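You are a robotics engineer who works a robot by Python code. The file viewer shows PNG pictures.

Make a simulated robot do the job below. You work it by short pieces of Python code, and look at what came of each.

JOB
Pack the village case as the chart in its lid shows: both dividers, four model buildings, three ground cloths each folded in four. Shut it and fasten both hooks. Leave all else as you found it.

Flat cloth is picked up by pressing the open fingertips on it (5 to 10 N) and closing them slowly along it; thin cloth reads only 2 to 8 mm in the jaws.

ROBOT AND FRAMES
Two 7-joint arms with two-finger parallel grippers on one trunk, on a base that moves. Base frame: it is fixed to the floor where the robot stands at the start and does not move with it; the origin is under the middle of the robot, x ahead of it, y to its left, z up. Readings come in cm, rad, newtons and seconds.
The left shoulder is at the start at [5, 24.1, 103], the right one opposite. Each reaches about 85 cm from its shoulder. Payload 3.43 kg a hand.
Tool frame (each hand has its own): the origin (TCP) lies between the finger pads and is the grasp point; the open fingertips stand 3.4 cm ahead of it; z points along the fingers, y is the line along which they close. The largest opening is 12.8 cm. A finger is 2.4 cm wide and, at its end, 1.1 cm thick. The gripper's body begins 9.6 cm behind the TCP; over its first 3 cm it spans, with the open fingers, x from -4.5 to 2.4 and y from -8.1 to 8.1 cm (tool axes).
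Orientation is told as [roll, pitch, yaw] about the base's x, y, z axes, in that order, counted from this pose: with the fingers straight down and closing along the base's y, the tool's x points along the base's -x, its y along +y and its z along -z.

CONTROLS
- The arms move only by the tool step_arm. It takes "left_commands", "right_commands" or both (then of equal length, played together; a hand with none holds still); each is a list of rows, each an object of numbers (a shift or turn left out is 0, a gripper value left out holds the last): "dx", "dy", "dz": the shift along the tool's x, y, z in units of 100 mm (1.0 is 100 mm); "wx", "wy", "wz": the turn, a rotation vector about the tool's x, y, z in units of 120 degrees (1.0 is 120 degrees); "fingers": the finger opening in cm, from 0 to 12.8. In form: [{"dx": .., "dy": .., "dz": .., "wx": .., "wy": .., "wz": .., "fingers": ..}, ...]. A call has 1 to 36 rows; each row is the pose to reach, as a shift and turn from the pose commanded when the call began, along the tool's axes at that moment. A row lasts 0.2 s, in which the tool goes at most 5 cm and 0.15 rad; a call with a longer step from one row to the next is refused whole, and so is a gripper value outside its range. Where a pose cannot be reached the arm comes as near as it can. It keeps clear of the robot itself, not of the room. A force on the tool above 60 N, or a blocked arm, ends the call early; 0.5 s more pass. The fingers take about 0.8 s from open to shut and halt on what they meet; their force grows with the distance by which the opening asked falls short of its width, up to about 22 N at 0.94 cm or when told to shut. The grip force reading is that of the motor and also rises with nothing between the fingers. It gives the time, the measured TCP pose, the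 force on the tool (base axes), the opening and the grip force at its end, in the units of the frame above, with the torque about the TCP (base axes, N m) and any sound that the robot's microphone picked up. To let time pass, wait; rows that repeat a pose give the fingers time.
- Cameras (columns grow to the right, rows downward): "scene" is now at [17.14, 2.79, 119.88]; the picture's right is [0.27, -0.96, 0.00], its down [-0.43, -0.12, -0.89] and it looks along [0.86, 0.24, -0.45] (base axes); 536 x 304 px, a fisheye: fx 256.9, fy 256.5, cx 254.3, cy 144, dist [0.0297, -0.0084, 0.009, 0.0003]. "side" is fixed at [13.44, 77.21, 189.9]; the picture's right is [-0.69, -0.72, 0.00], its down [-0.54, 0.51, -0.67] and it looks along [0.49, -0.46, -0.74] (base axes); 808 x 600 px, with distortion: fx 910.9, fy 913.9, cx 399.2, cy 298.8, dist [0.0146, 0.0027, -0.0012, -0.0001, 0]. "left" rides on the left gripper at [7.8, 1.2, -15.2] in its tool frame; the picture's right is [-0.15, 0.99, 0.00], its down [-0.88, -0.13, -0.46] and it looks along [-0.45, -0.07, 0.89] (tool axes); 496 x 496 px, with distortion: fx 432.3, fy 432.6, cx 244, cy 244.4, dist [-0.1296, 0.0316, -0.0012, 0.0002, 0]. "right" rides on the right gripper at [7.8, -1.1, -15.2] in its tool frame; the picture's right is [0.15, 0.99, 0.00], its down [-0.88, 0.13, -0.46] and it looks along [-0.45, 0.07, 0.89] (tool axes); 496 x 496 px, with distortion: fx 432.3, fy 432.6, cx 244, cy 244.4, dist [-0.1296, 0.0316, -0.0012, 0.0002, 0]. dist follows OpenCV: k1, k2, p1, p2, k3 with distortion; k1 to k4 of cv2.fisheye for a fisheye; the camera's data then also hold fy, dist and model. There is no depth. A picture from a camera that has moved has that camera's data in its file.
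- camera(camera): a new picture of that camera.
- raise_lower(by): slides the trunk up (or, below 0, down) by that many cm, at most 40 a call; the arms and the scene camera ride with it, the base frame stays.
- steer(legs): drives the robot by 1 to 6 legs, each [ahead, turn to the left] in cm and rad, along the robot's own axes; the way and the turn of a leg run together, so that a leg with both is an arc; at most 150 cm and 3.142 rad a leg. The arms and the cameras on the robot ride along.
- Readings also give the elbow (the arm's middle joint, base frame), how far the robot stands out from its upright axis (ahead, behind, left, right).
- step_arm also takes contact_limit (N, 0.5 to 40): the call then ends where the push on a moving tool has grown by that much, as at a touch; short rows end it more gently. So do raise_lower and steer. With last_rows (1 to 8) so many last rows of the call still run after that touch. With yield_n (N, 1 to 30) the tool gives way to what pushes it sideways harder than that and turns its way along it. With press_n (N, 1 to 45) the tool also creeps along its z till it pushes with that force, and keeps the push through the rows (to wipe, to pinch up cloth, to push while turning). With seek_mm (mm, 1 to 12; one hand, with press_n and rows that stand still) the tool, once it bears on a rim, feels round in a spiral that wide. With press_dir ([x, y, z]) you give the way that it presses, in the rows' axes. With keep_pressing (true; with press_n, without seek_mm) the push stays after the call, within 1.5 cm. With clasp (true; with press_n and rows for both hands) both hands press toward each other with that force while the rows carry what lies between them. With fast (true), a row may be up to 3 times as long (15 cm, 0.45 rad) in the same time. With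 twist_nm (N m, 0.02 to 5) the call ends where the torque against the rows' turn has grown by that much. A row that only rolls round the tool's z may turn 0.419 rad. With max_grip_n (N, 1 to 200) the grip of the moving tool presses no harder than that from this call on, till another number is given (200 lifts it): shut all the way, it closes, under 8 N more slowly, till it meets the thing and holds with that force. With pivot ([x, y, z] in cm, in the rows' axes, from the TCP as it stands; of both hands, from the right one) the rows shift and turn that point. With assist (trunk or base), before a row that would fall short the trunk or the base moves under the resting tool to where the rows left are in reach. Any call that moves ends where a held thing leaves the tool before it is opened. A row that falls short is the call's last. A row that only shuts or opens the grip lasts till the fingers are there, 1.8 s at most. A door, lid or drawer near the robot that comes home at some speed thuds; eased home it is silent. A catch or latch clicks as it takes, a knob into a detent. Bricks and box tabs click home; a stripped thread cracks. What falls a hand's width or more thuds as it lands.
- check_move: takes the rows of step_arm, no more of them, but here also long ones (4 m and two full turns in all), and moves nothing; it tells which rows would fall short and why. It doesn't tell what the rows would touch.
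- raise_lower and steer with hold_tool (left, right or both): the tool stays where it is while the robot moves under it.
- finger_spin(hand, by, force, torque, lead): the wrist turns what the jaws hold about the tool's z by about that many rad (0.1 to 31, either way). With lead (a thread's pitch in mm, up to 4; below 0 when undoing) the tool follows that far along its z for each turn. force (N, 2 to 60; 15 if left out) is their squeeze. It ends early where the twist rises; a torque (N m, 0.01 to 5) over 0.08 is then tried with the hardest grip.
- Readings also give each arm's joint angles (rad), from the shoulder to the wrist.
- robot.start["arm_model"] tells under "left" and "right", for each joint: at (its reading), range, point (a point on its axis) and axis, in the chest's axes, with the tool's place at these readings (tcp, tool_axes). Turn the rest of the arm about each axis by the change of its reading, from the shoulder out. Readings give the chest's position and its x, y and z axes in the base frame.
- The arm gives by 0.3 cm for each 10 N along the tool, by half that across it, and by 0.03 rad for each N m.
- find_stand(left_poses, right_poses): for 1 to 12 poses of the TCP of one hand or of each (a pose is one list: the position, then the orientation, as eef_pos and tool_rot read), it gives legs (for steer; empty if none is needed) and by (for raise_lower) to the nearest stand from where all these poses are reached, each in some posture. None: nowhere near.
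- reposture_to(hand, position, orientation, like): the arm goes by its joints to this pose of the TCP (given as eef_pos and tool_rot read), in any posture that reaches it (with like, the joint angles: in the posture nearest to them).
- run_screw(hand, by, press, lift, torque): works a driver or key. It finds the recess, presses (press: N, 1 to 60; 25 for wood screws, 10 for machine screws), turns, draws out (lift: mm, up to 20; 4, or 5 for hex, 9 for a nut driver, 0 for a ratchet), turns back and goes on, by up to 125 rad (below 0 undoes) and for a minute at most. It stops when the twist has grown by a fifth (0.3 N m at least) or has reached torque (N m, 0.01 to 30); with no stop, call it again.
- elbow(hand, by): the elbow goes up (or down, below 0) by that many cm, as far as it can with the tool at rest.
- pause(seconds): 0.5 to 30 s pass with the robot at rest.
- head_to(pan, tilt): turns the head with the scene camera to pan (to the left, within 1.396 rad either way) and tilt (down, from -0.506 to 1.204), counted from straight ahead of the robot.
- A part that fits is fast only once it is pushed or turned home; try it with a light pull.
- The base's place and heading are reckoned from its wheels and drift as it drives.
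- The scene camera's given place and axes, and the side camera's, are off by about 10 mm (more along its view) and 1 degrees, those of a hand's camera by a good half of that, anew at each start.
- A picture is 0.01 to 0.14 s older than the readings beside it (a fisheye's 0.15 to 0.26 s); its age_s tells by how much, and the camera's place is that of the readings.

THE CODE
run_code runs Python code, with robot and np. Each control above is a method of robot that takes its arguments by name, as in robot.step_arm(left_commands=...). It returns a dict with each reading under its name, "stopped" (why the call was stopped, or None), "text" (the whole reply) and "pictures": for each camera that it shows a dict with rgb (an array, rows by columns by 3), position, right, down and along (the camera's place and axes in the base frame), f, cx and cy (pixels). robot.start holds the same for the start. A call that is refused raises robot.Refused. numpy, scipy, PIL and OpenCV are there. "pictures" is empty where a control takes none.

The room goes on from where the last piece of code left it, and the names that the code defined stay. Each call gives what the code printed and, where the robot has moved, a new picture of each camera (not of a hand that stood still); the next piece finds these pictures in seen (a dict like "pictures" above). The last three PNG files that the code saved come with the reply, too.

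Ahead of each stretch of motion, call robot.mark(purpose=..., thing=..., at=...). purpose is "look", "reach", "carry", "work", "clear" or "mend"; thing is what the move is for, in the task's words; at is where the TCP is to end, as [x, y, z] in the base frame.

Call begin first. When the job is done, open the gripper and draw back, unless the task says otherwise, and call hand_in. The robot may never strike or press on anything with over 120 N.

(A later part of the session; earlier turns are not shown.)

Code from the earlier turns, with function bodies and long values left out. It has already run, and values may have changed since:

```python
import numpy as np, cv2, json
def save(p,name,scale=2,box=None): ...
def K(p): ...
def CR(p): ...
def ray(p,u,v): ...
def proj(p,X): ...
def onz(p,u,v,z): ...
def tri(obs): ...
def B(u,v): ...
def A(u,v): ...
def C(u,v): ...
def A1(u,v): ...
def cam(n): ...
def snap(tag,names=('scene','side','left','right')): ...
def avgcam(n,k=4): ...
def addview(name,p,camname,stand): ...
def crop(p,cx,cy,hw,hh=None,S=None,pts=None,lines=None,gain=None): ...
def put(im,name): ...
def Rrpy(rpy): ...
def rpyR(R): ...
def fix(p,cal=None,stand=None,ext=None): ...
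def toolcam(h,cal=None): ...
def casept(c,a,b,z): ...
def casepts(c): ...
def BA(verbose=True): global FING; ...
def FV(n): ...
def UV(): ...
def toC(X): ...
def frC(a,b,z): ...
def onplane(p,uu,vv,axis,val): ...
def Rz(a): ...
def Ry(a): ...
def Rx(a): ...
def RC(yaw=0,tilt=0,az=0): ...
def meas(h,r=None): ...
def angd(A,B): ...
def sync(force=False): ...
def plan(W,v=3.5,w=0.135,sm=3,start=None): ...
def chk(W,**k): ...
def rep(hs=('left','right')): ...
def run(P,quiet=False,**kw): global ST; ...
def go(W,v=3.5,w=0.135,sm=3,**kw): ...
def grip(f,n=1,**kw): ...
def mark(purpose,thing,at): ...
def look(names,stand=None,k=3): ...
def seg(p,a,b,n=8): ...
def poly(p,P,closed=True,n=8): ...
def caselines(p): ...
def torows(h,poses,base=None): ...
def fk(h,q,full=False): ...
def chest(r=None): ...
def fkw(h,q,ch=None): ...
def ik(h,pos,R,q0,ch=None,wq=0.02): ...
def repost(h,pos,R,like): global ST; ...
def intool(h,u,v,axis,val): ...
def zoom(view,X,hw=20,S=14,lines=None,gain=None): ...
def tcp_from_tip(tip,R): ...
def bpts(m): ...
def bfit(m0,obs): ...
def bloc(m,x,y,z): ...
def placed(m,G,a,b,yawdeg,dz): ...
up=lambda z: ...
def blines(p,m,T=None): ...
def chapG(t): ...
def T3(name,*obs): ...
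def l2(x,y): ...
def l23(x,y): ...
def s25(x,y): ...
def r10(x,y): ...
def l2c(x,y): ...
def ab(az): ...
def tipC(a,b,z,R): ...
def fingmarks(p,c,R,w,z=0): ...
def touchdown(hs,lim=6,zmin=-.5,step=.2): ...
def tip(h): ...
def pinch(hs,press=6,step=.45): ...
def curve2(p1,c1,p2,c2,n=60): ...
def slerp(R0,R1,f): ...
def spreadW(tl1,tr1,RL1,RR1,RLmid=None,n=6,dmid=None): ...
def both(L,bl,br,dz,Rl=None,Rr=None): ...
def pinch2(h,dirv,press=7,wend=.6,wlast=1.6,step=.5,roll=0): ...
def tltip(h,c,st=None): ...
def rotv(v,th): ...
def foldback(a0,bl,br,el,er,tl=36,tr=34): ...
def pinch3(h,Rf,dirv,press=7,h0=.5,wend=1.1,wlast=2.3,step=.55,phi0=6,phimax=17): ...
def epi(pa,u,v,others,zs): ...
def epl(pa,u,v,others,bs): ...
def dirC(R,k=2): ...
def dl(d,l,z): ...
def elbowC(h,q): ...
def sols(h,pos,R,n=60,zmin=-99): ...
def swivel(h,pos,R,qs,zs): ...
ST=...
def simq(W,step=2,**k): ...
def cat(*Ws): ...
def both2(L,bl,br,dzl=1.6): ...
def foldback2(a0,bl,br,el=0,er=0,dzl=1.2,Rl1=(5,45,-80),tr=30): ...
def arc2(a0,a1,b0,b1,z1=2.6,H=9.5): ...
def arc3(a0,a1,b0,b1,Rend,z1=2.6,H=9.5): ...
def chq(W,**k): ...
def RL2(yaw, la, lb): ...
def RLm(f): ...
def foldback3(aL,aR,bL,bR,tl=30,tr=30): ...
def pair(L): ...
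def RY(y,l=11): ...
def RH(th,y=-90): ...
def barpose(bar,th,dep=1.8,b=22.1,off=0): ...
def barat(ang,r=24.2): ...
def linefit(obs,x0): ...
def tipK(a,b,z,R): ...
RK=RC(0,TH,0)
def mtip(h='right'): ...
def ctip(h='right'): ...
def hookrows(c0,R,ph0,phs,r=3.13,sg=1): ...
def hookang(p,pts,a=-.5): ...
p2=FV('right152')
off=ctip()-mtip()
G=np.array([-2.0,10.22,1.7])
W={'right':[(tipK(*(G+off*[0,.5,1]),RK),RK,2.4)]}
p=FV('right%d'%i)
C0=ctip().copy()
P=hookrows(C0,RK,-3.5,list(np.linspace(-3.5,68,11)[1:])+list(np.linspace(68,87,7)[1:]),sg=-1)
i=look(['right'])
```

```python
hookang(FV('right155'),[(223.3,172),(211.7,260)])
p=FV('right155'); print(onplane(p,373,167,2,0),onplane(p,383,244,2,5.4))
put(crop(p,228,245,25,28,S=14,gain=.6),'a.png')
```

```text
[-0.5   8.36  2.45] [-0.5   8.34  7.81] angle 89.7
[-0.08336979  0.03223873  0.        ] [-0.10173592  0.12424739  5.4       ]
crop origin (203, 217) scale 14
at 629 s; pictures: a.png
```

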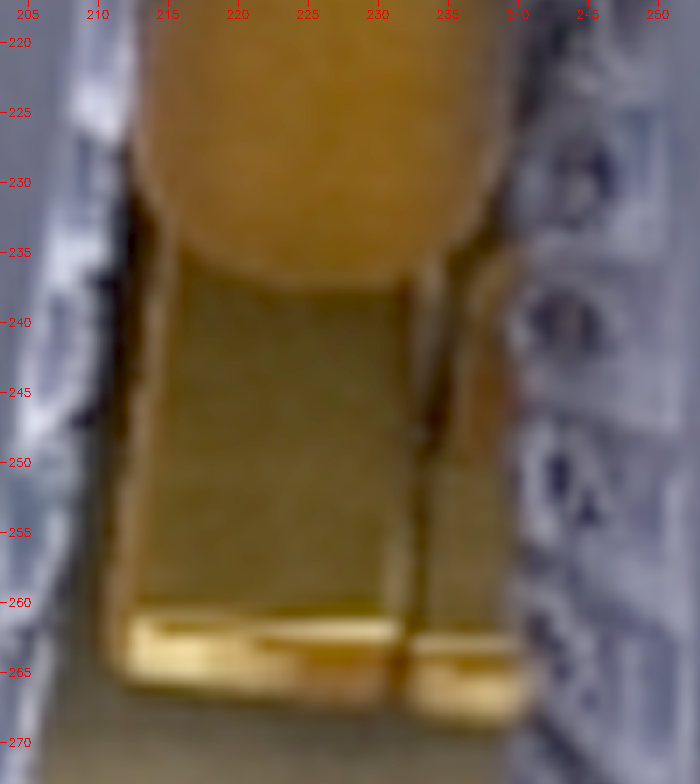

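```python
c=mtip(); Rf=RC(0,14,0)
mark('clear','left hook',tipK(-12,25,21,Rf))
run({'right':[(tipK(c[0],c[1],c[2]+.25,RK),RK,2.4)]})
W={'right':[(tipK(c[0]-2.2,c[1],c[2]+1.8,RK),RK,2.6,1.8),(tipK(-8,11,12,RC(0,22,0)),RC(0,22,0),5),(tipK(-12,25,21,Rf),Rf,8)]}
simq(W); r=chk(W)
if 'short' not in r['text']: go(W)
print(mtip())
i=look(['right','scene','side'],k=5)
put(crop(FV('scene%d'%i),350,140,110,30,S=4,gain=.7),'a.png')
put(crop(FV('side%d'%i),262,447,30,28,S=14,gain=.6),'b.png')
```

```text
t 630.3 stopped: None []
right C [-3.54  7.85  8.25] rpy [  0.5 -28.1   0.1] F [0.8, -1.7, 0.1] w 2.38 g 0.0 q [1.646, 0.417, -1.574, 1.972, -1.986, 1.546, -1.593] elb [-17.  38.  29.]
right margin [1.07 0.81 0.99 0.39 0.89 0.09 1.07] min|q6| 1.57 elbow zmin 29 end [ 1.9   0.91 -1.21  2.07 -1.31  1.91 -1.93] [-27.  51.  34.] err 0.0
11 rows: every row is in reach
t 632.9 stopped: None []
right C [-12.77  25.11  24.08] rpy [  0.4 -13.9   0. ] F [0.3, 0.2, -0.1] w 7.88 g 0.1 q [1.988, 0.937, -1.325, 2.073, -1.281, 1.847, -1.96] elb [-29.  51.  35.]
[-11.95458308  25.08900268  20.78248637]
views 156
crop origin (240, 110) scale 4
crop origin (232, 419) scale 14
at 633 s; pictures: scene, right, side, a.png, b.png
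```

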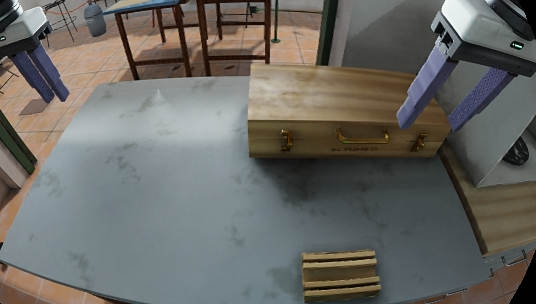

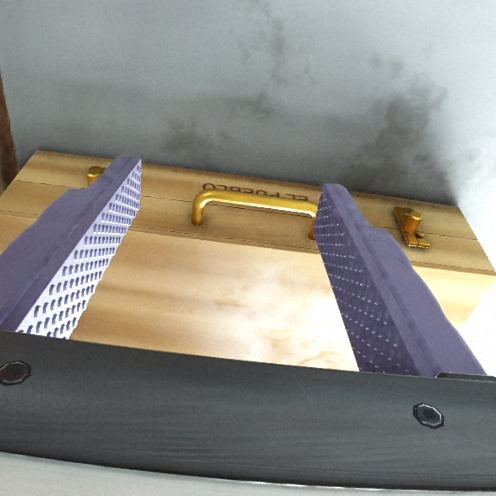

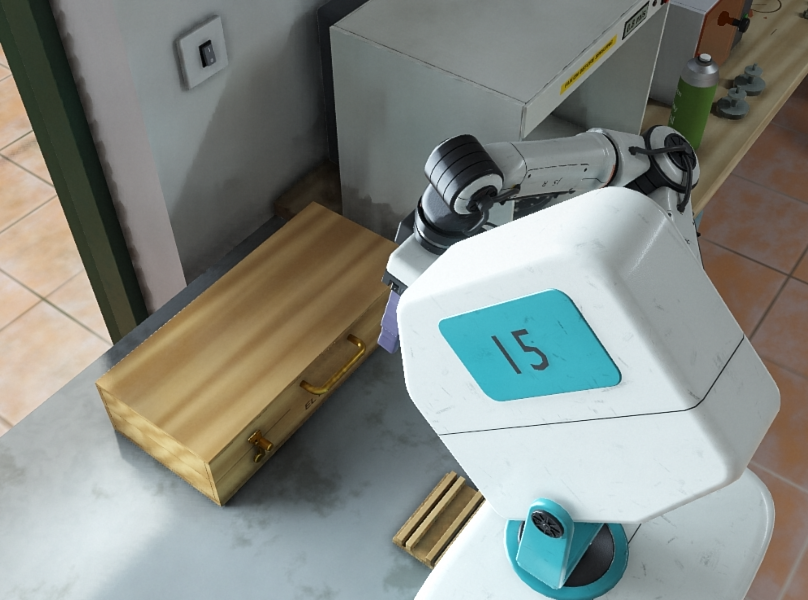

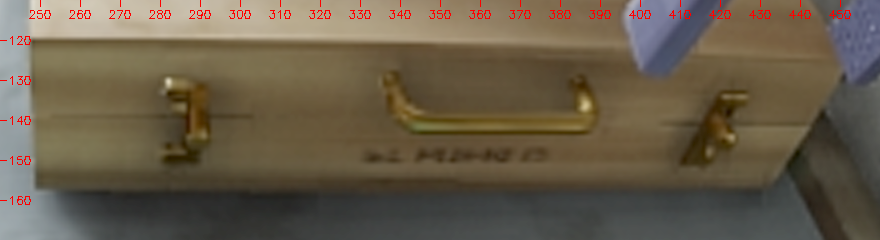

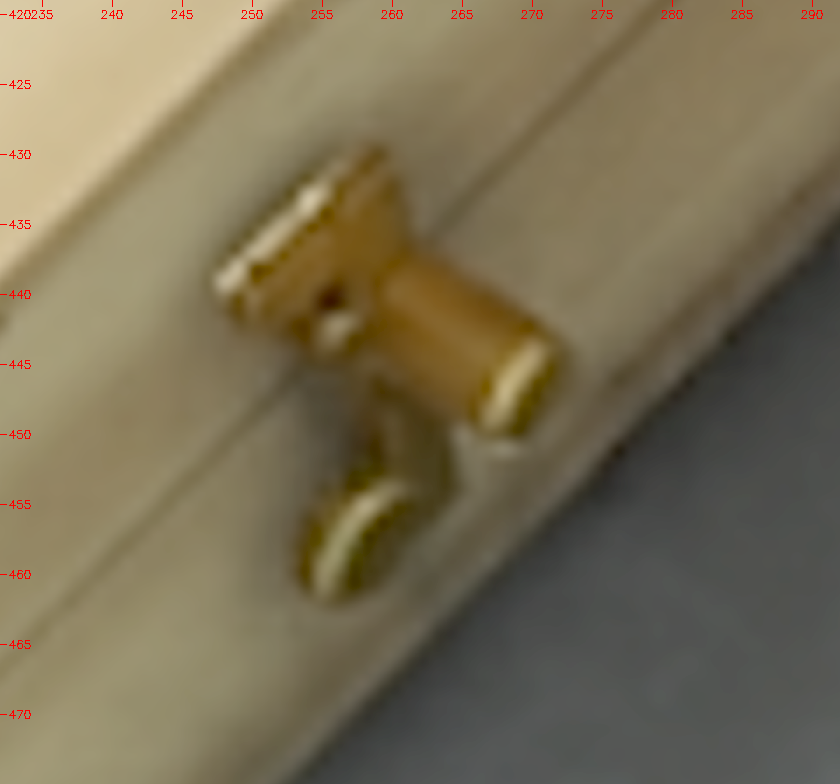

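```python
ST=robot.pause(seconds=2)
i=look(['scene','side'],k=5)
from PIL import Image
a=robot.start['pictures']['side']['rgb']; b=FV('side%d'%i)['rgb']
Image.fromarray(np.hstack([a,np.clip(b,0,255).astype(np.uint8)])).save('a.png')
put(crop(FV('scene%d'%i),350,140,110,30,S=4,gain=.7),'b.png')
print(ST['left_width'],ST['right_width'],tip('left'),tip('right'))
```

```text
views 157
crop origin (240, 110) scale 4
3.24 7.88 [ -1.98 -36.06  18.62] [-11.92  25.09  21.  ]
at 635 s; pictures: scene, side, a.png, b.png
```

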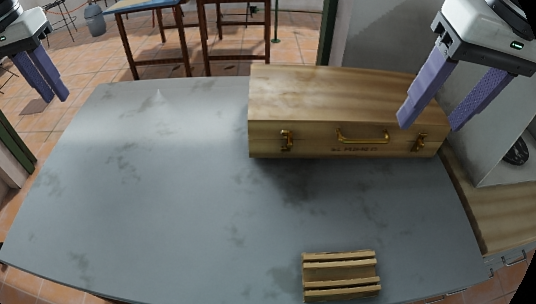

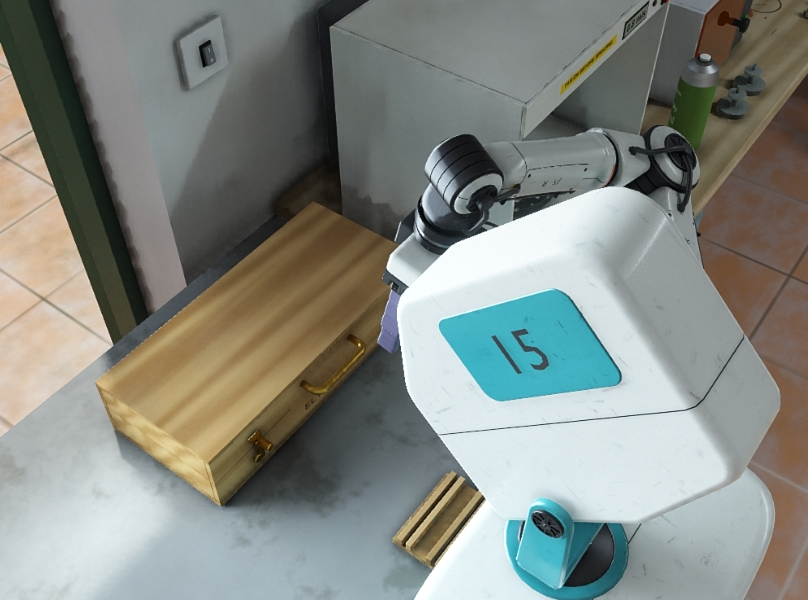

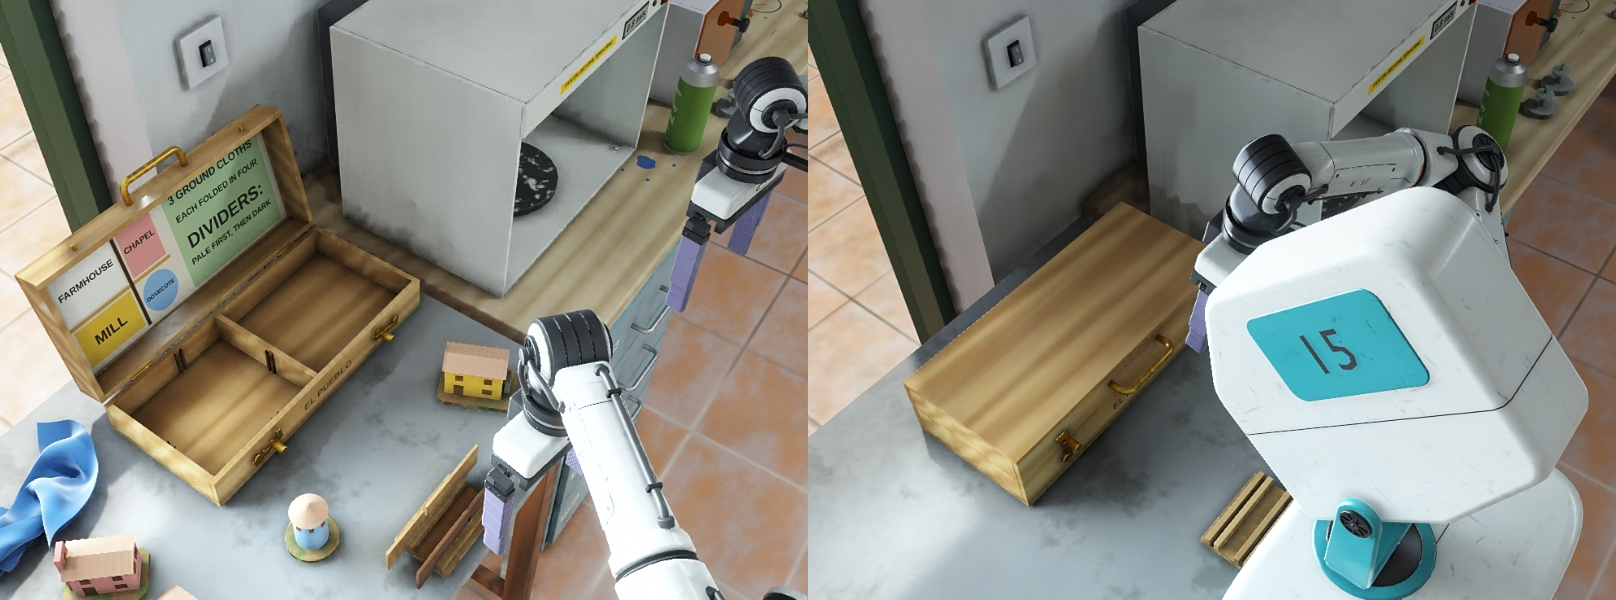

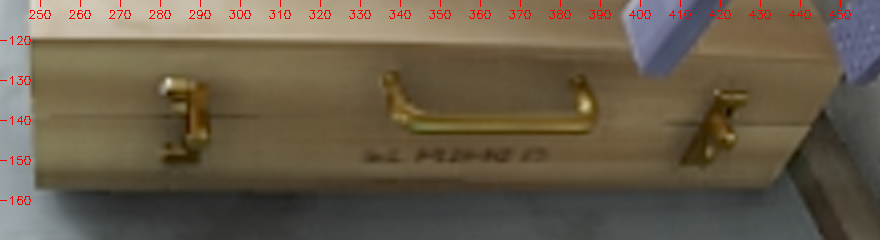

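Request:
hand_in()

```text
Handed in.
```

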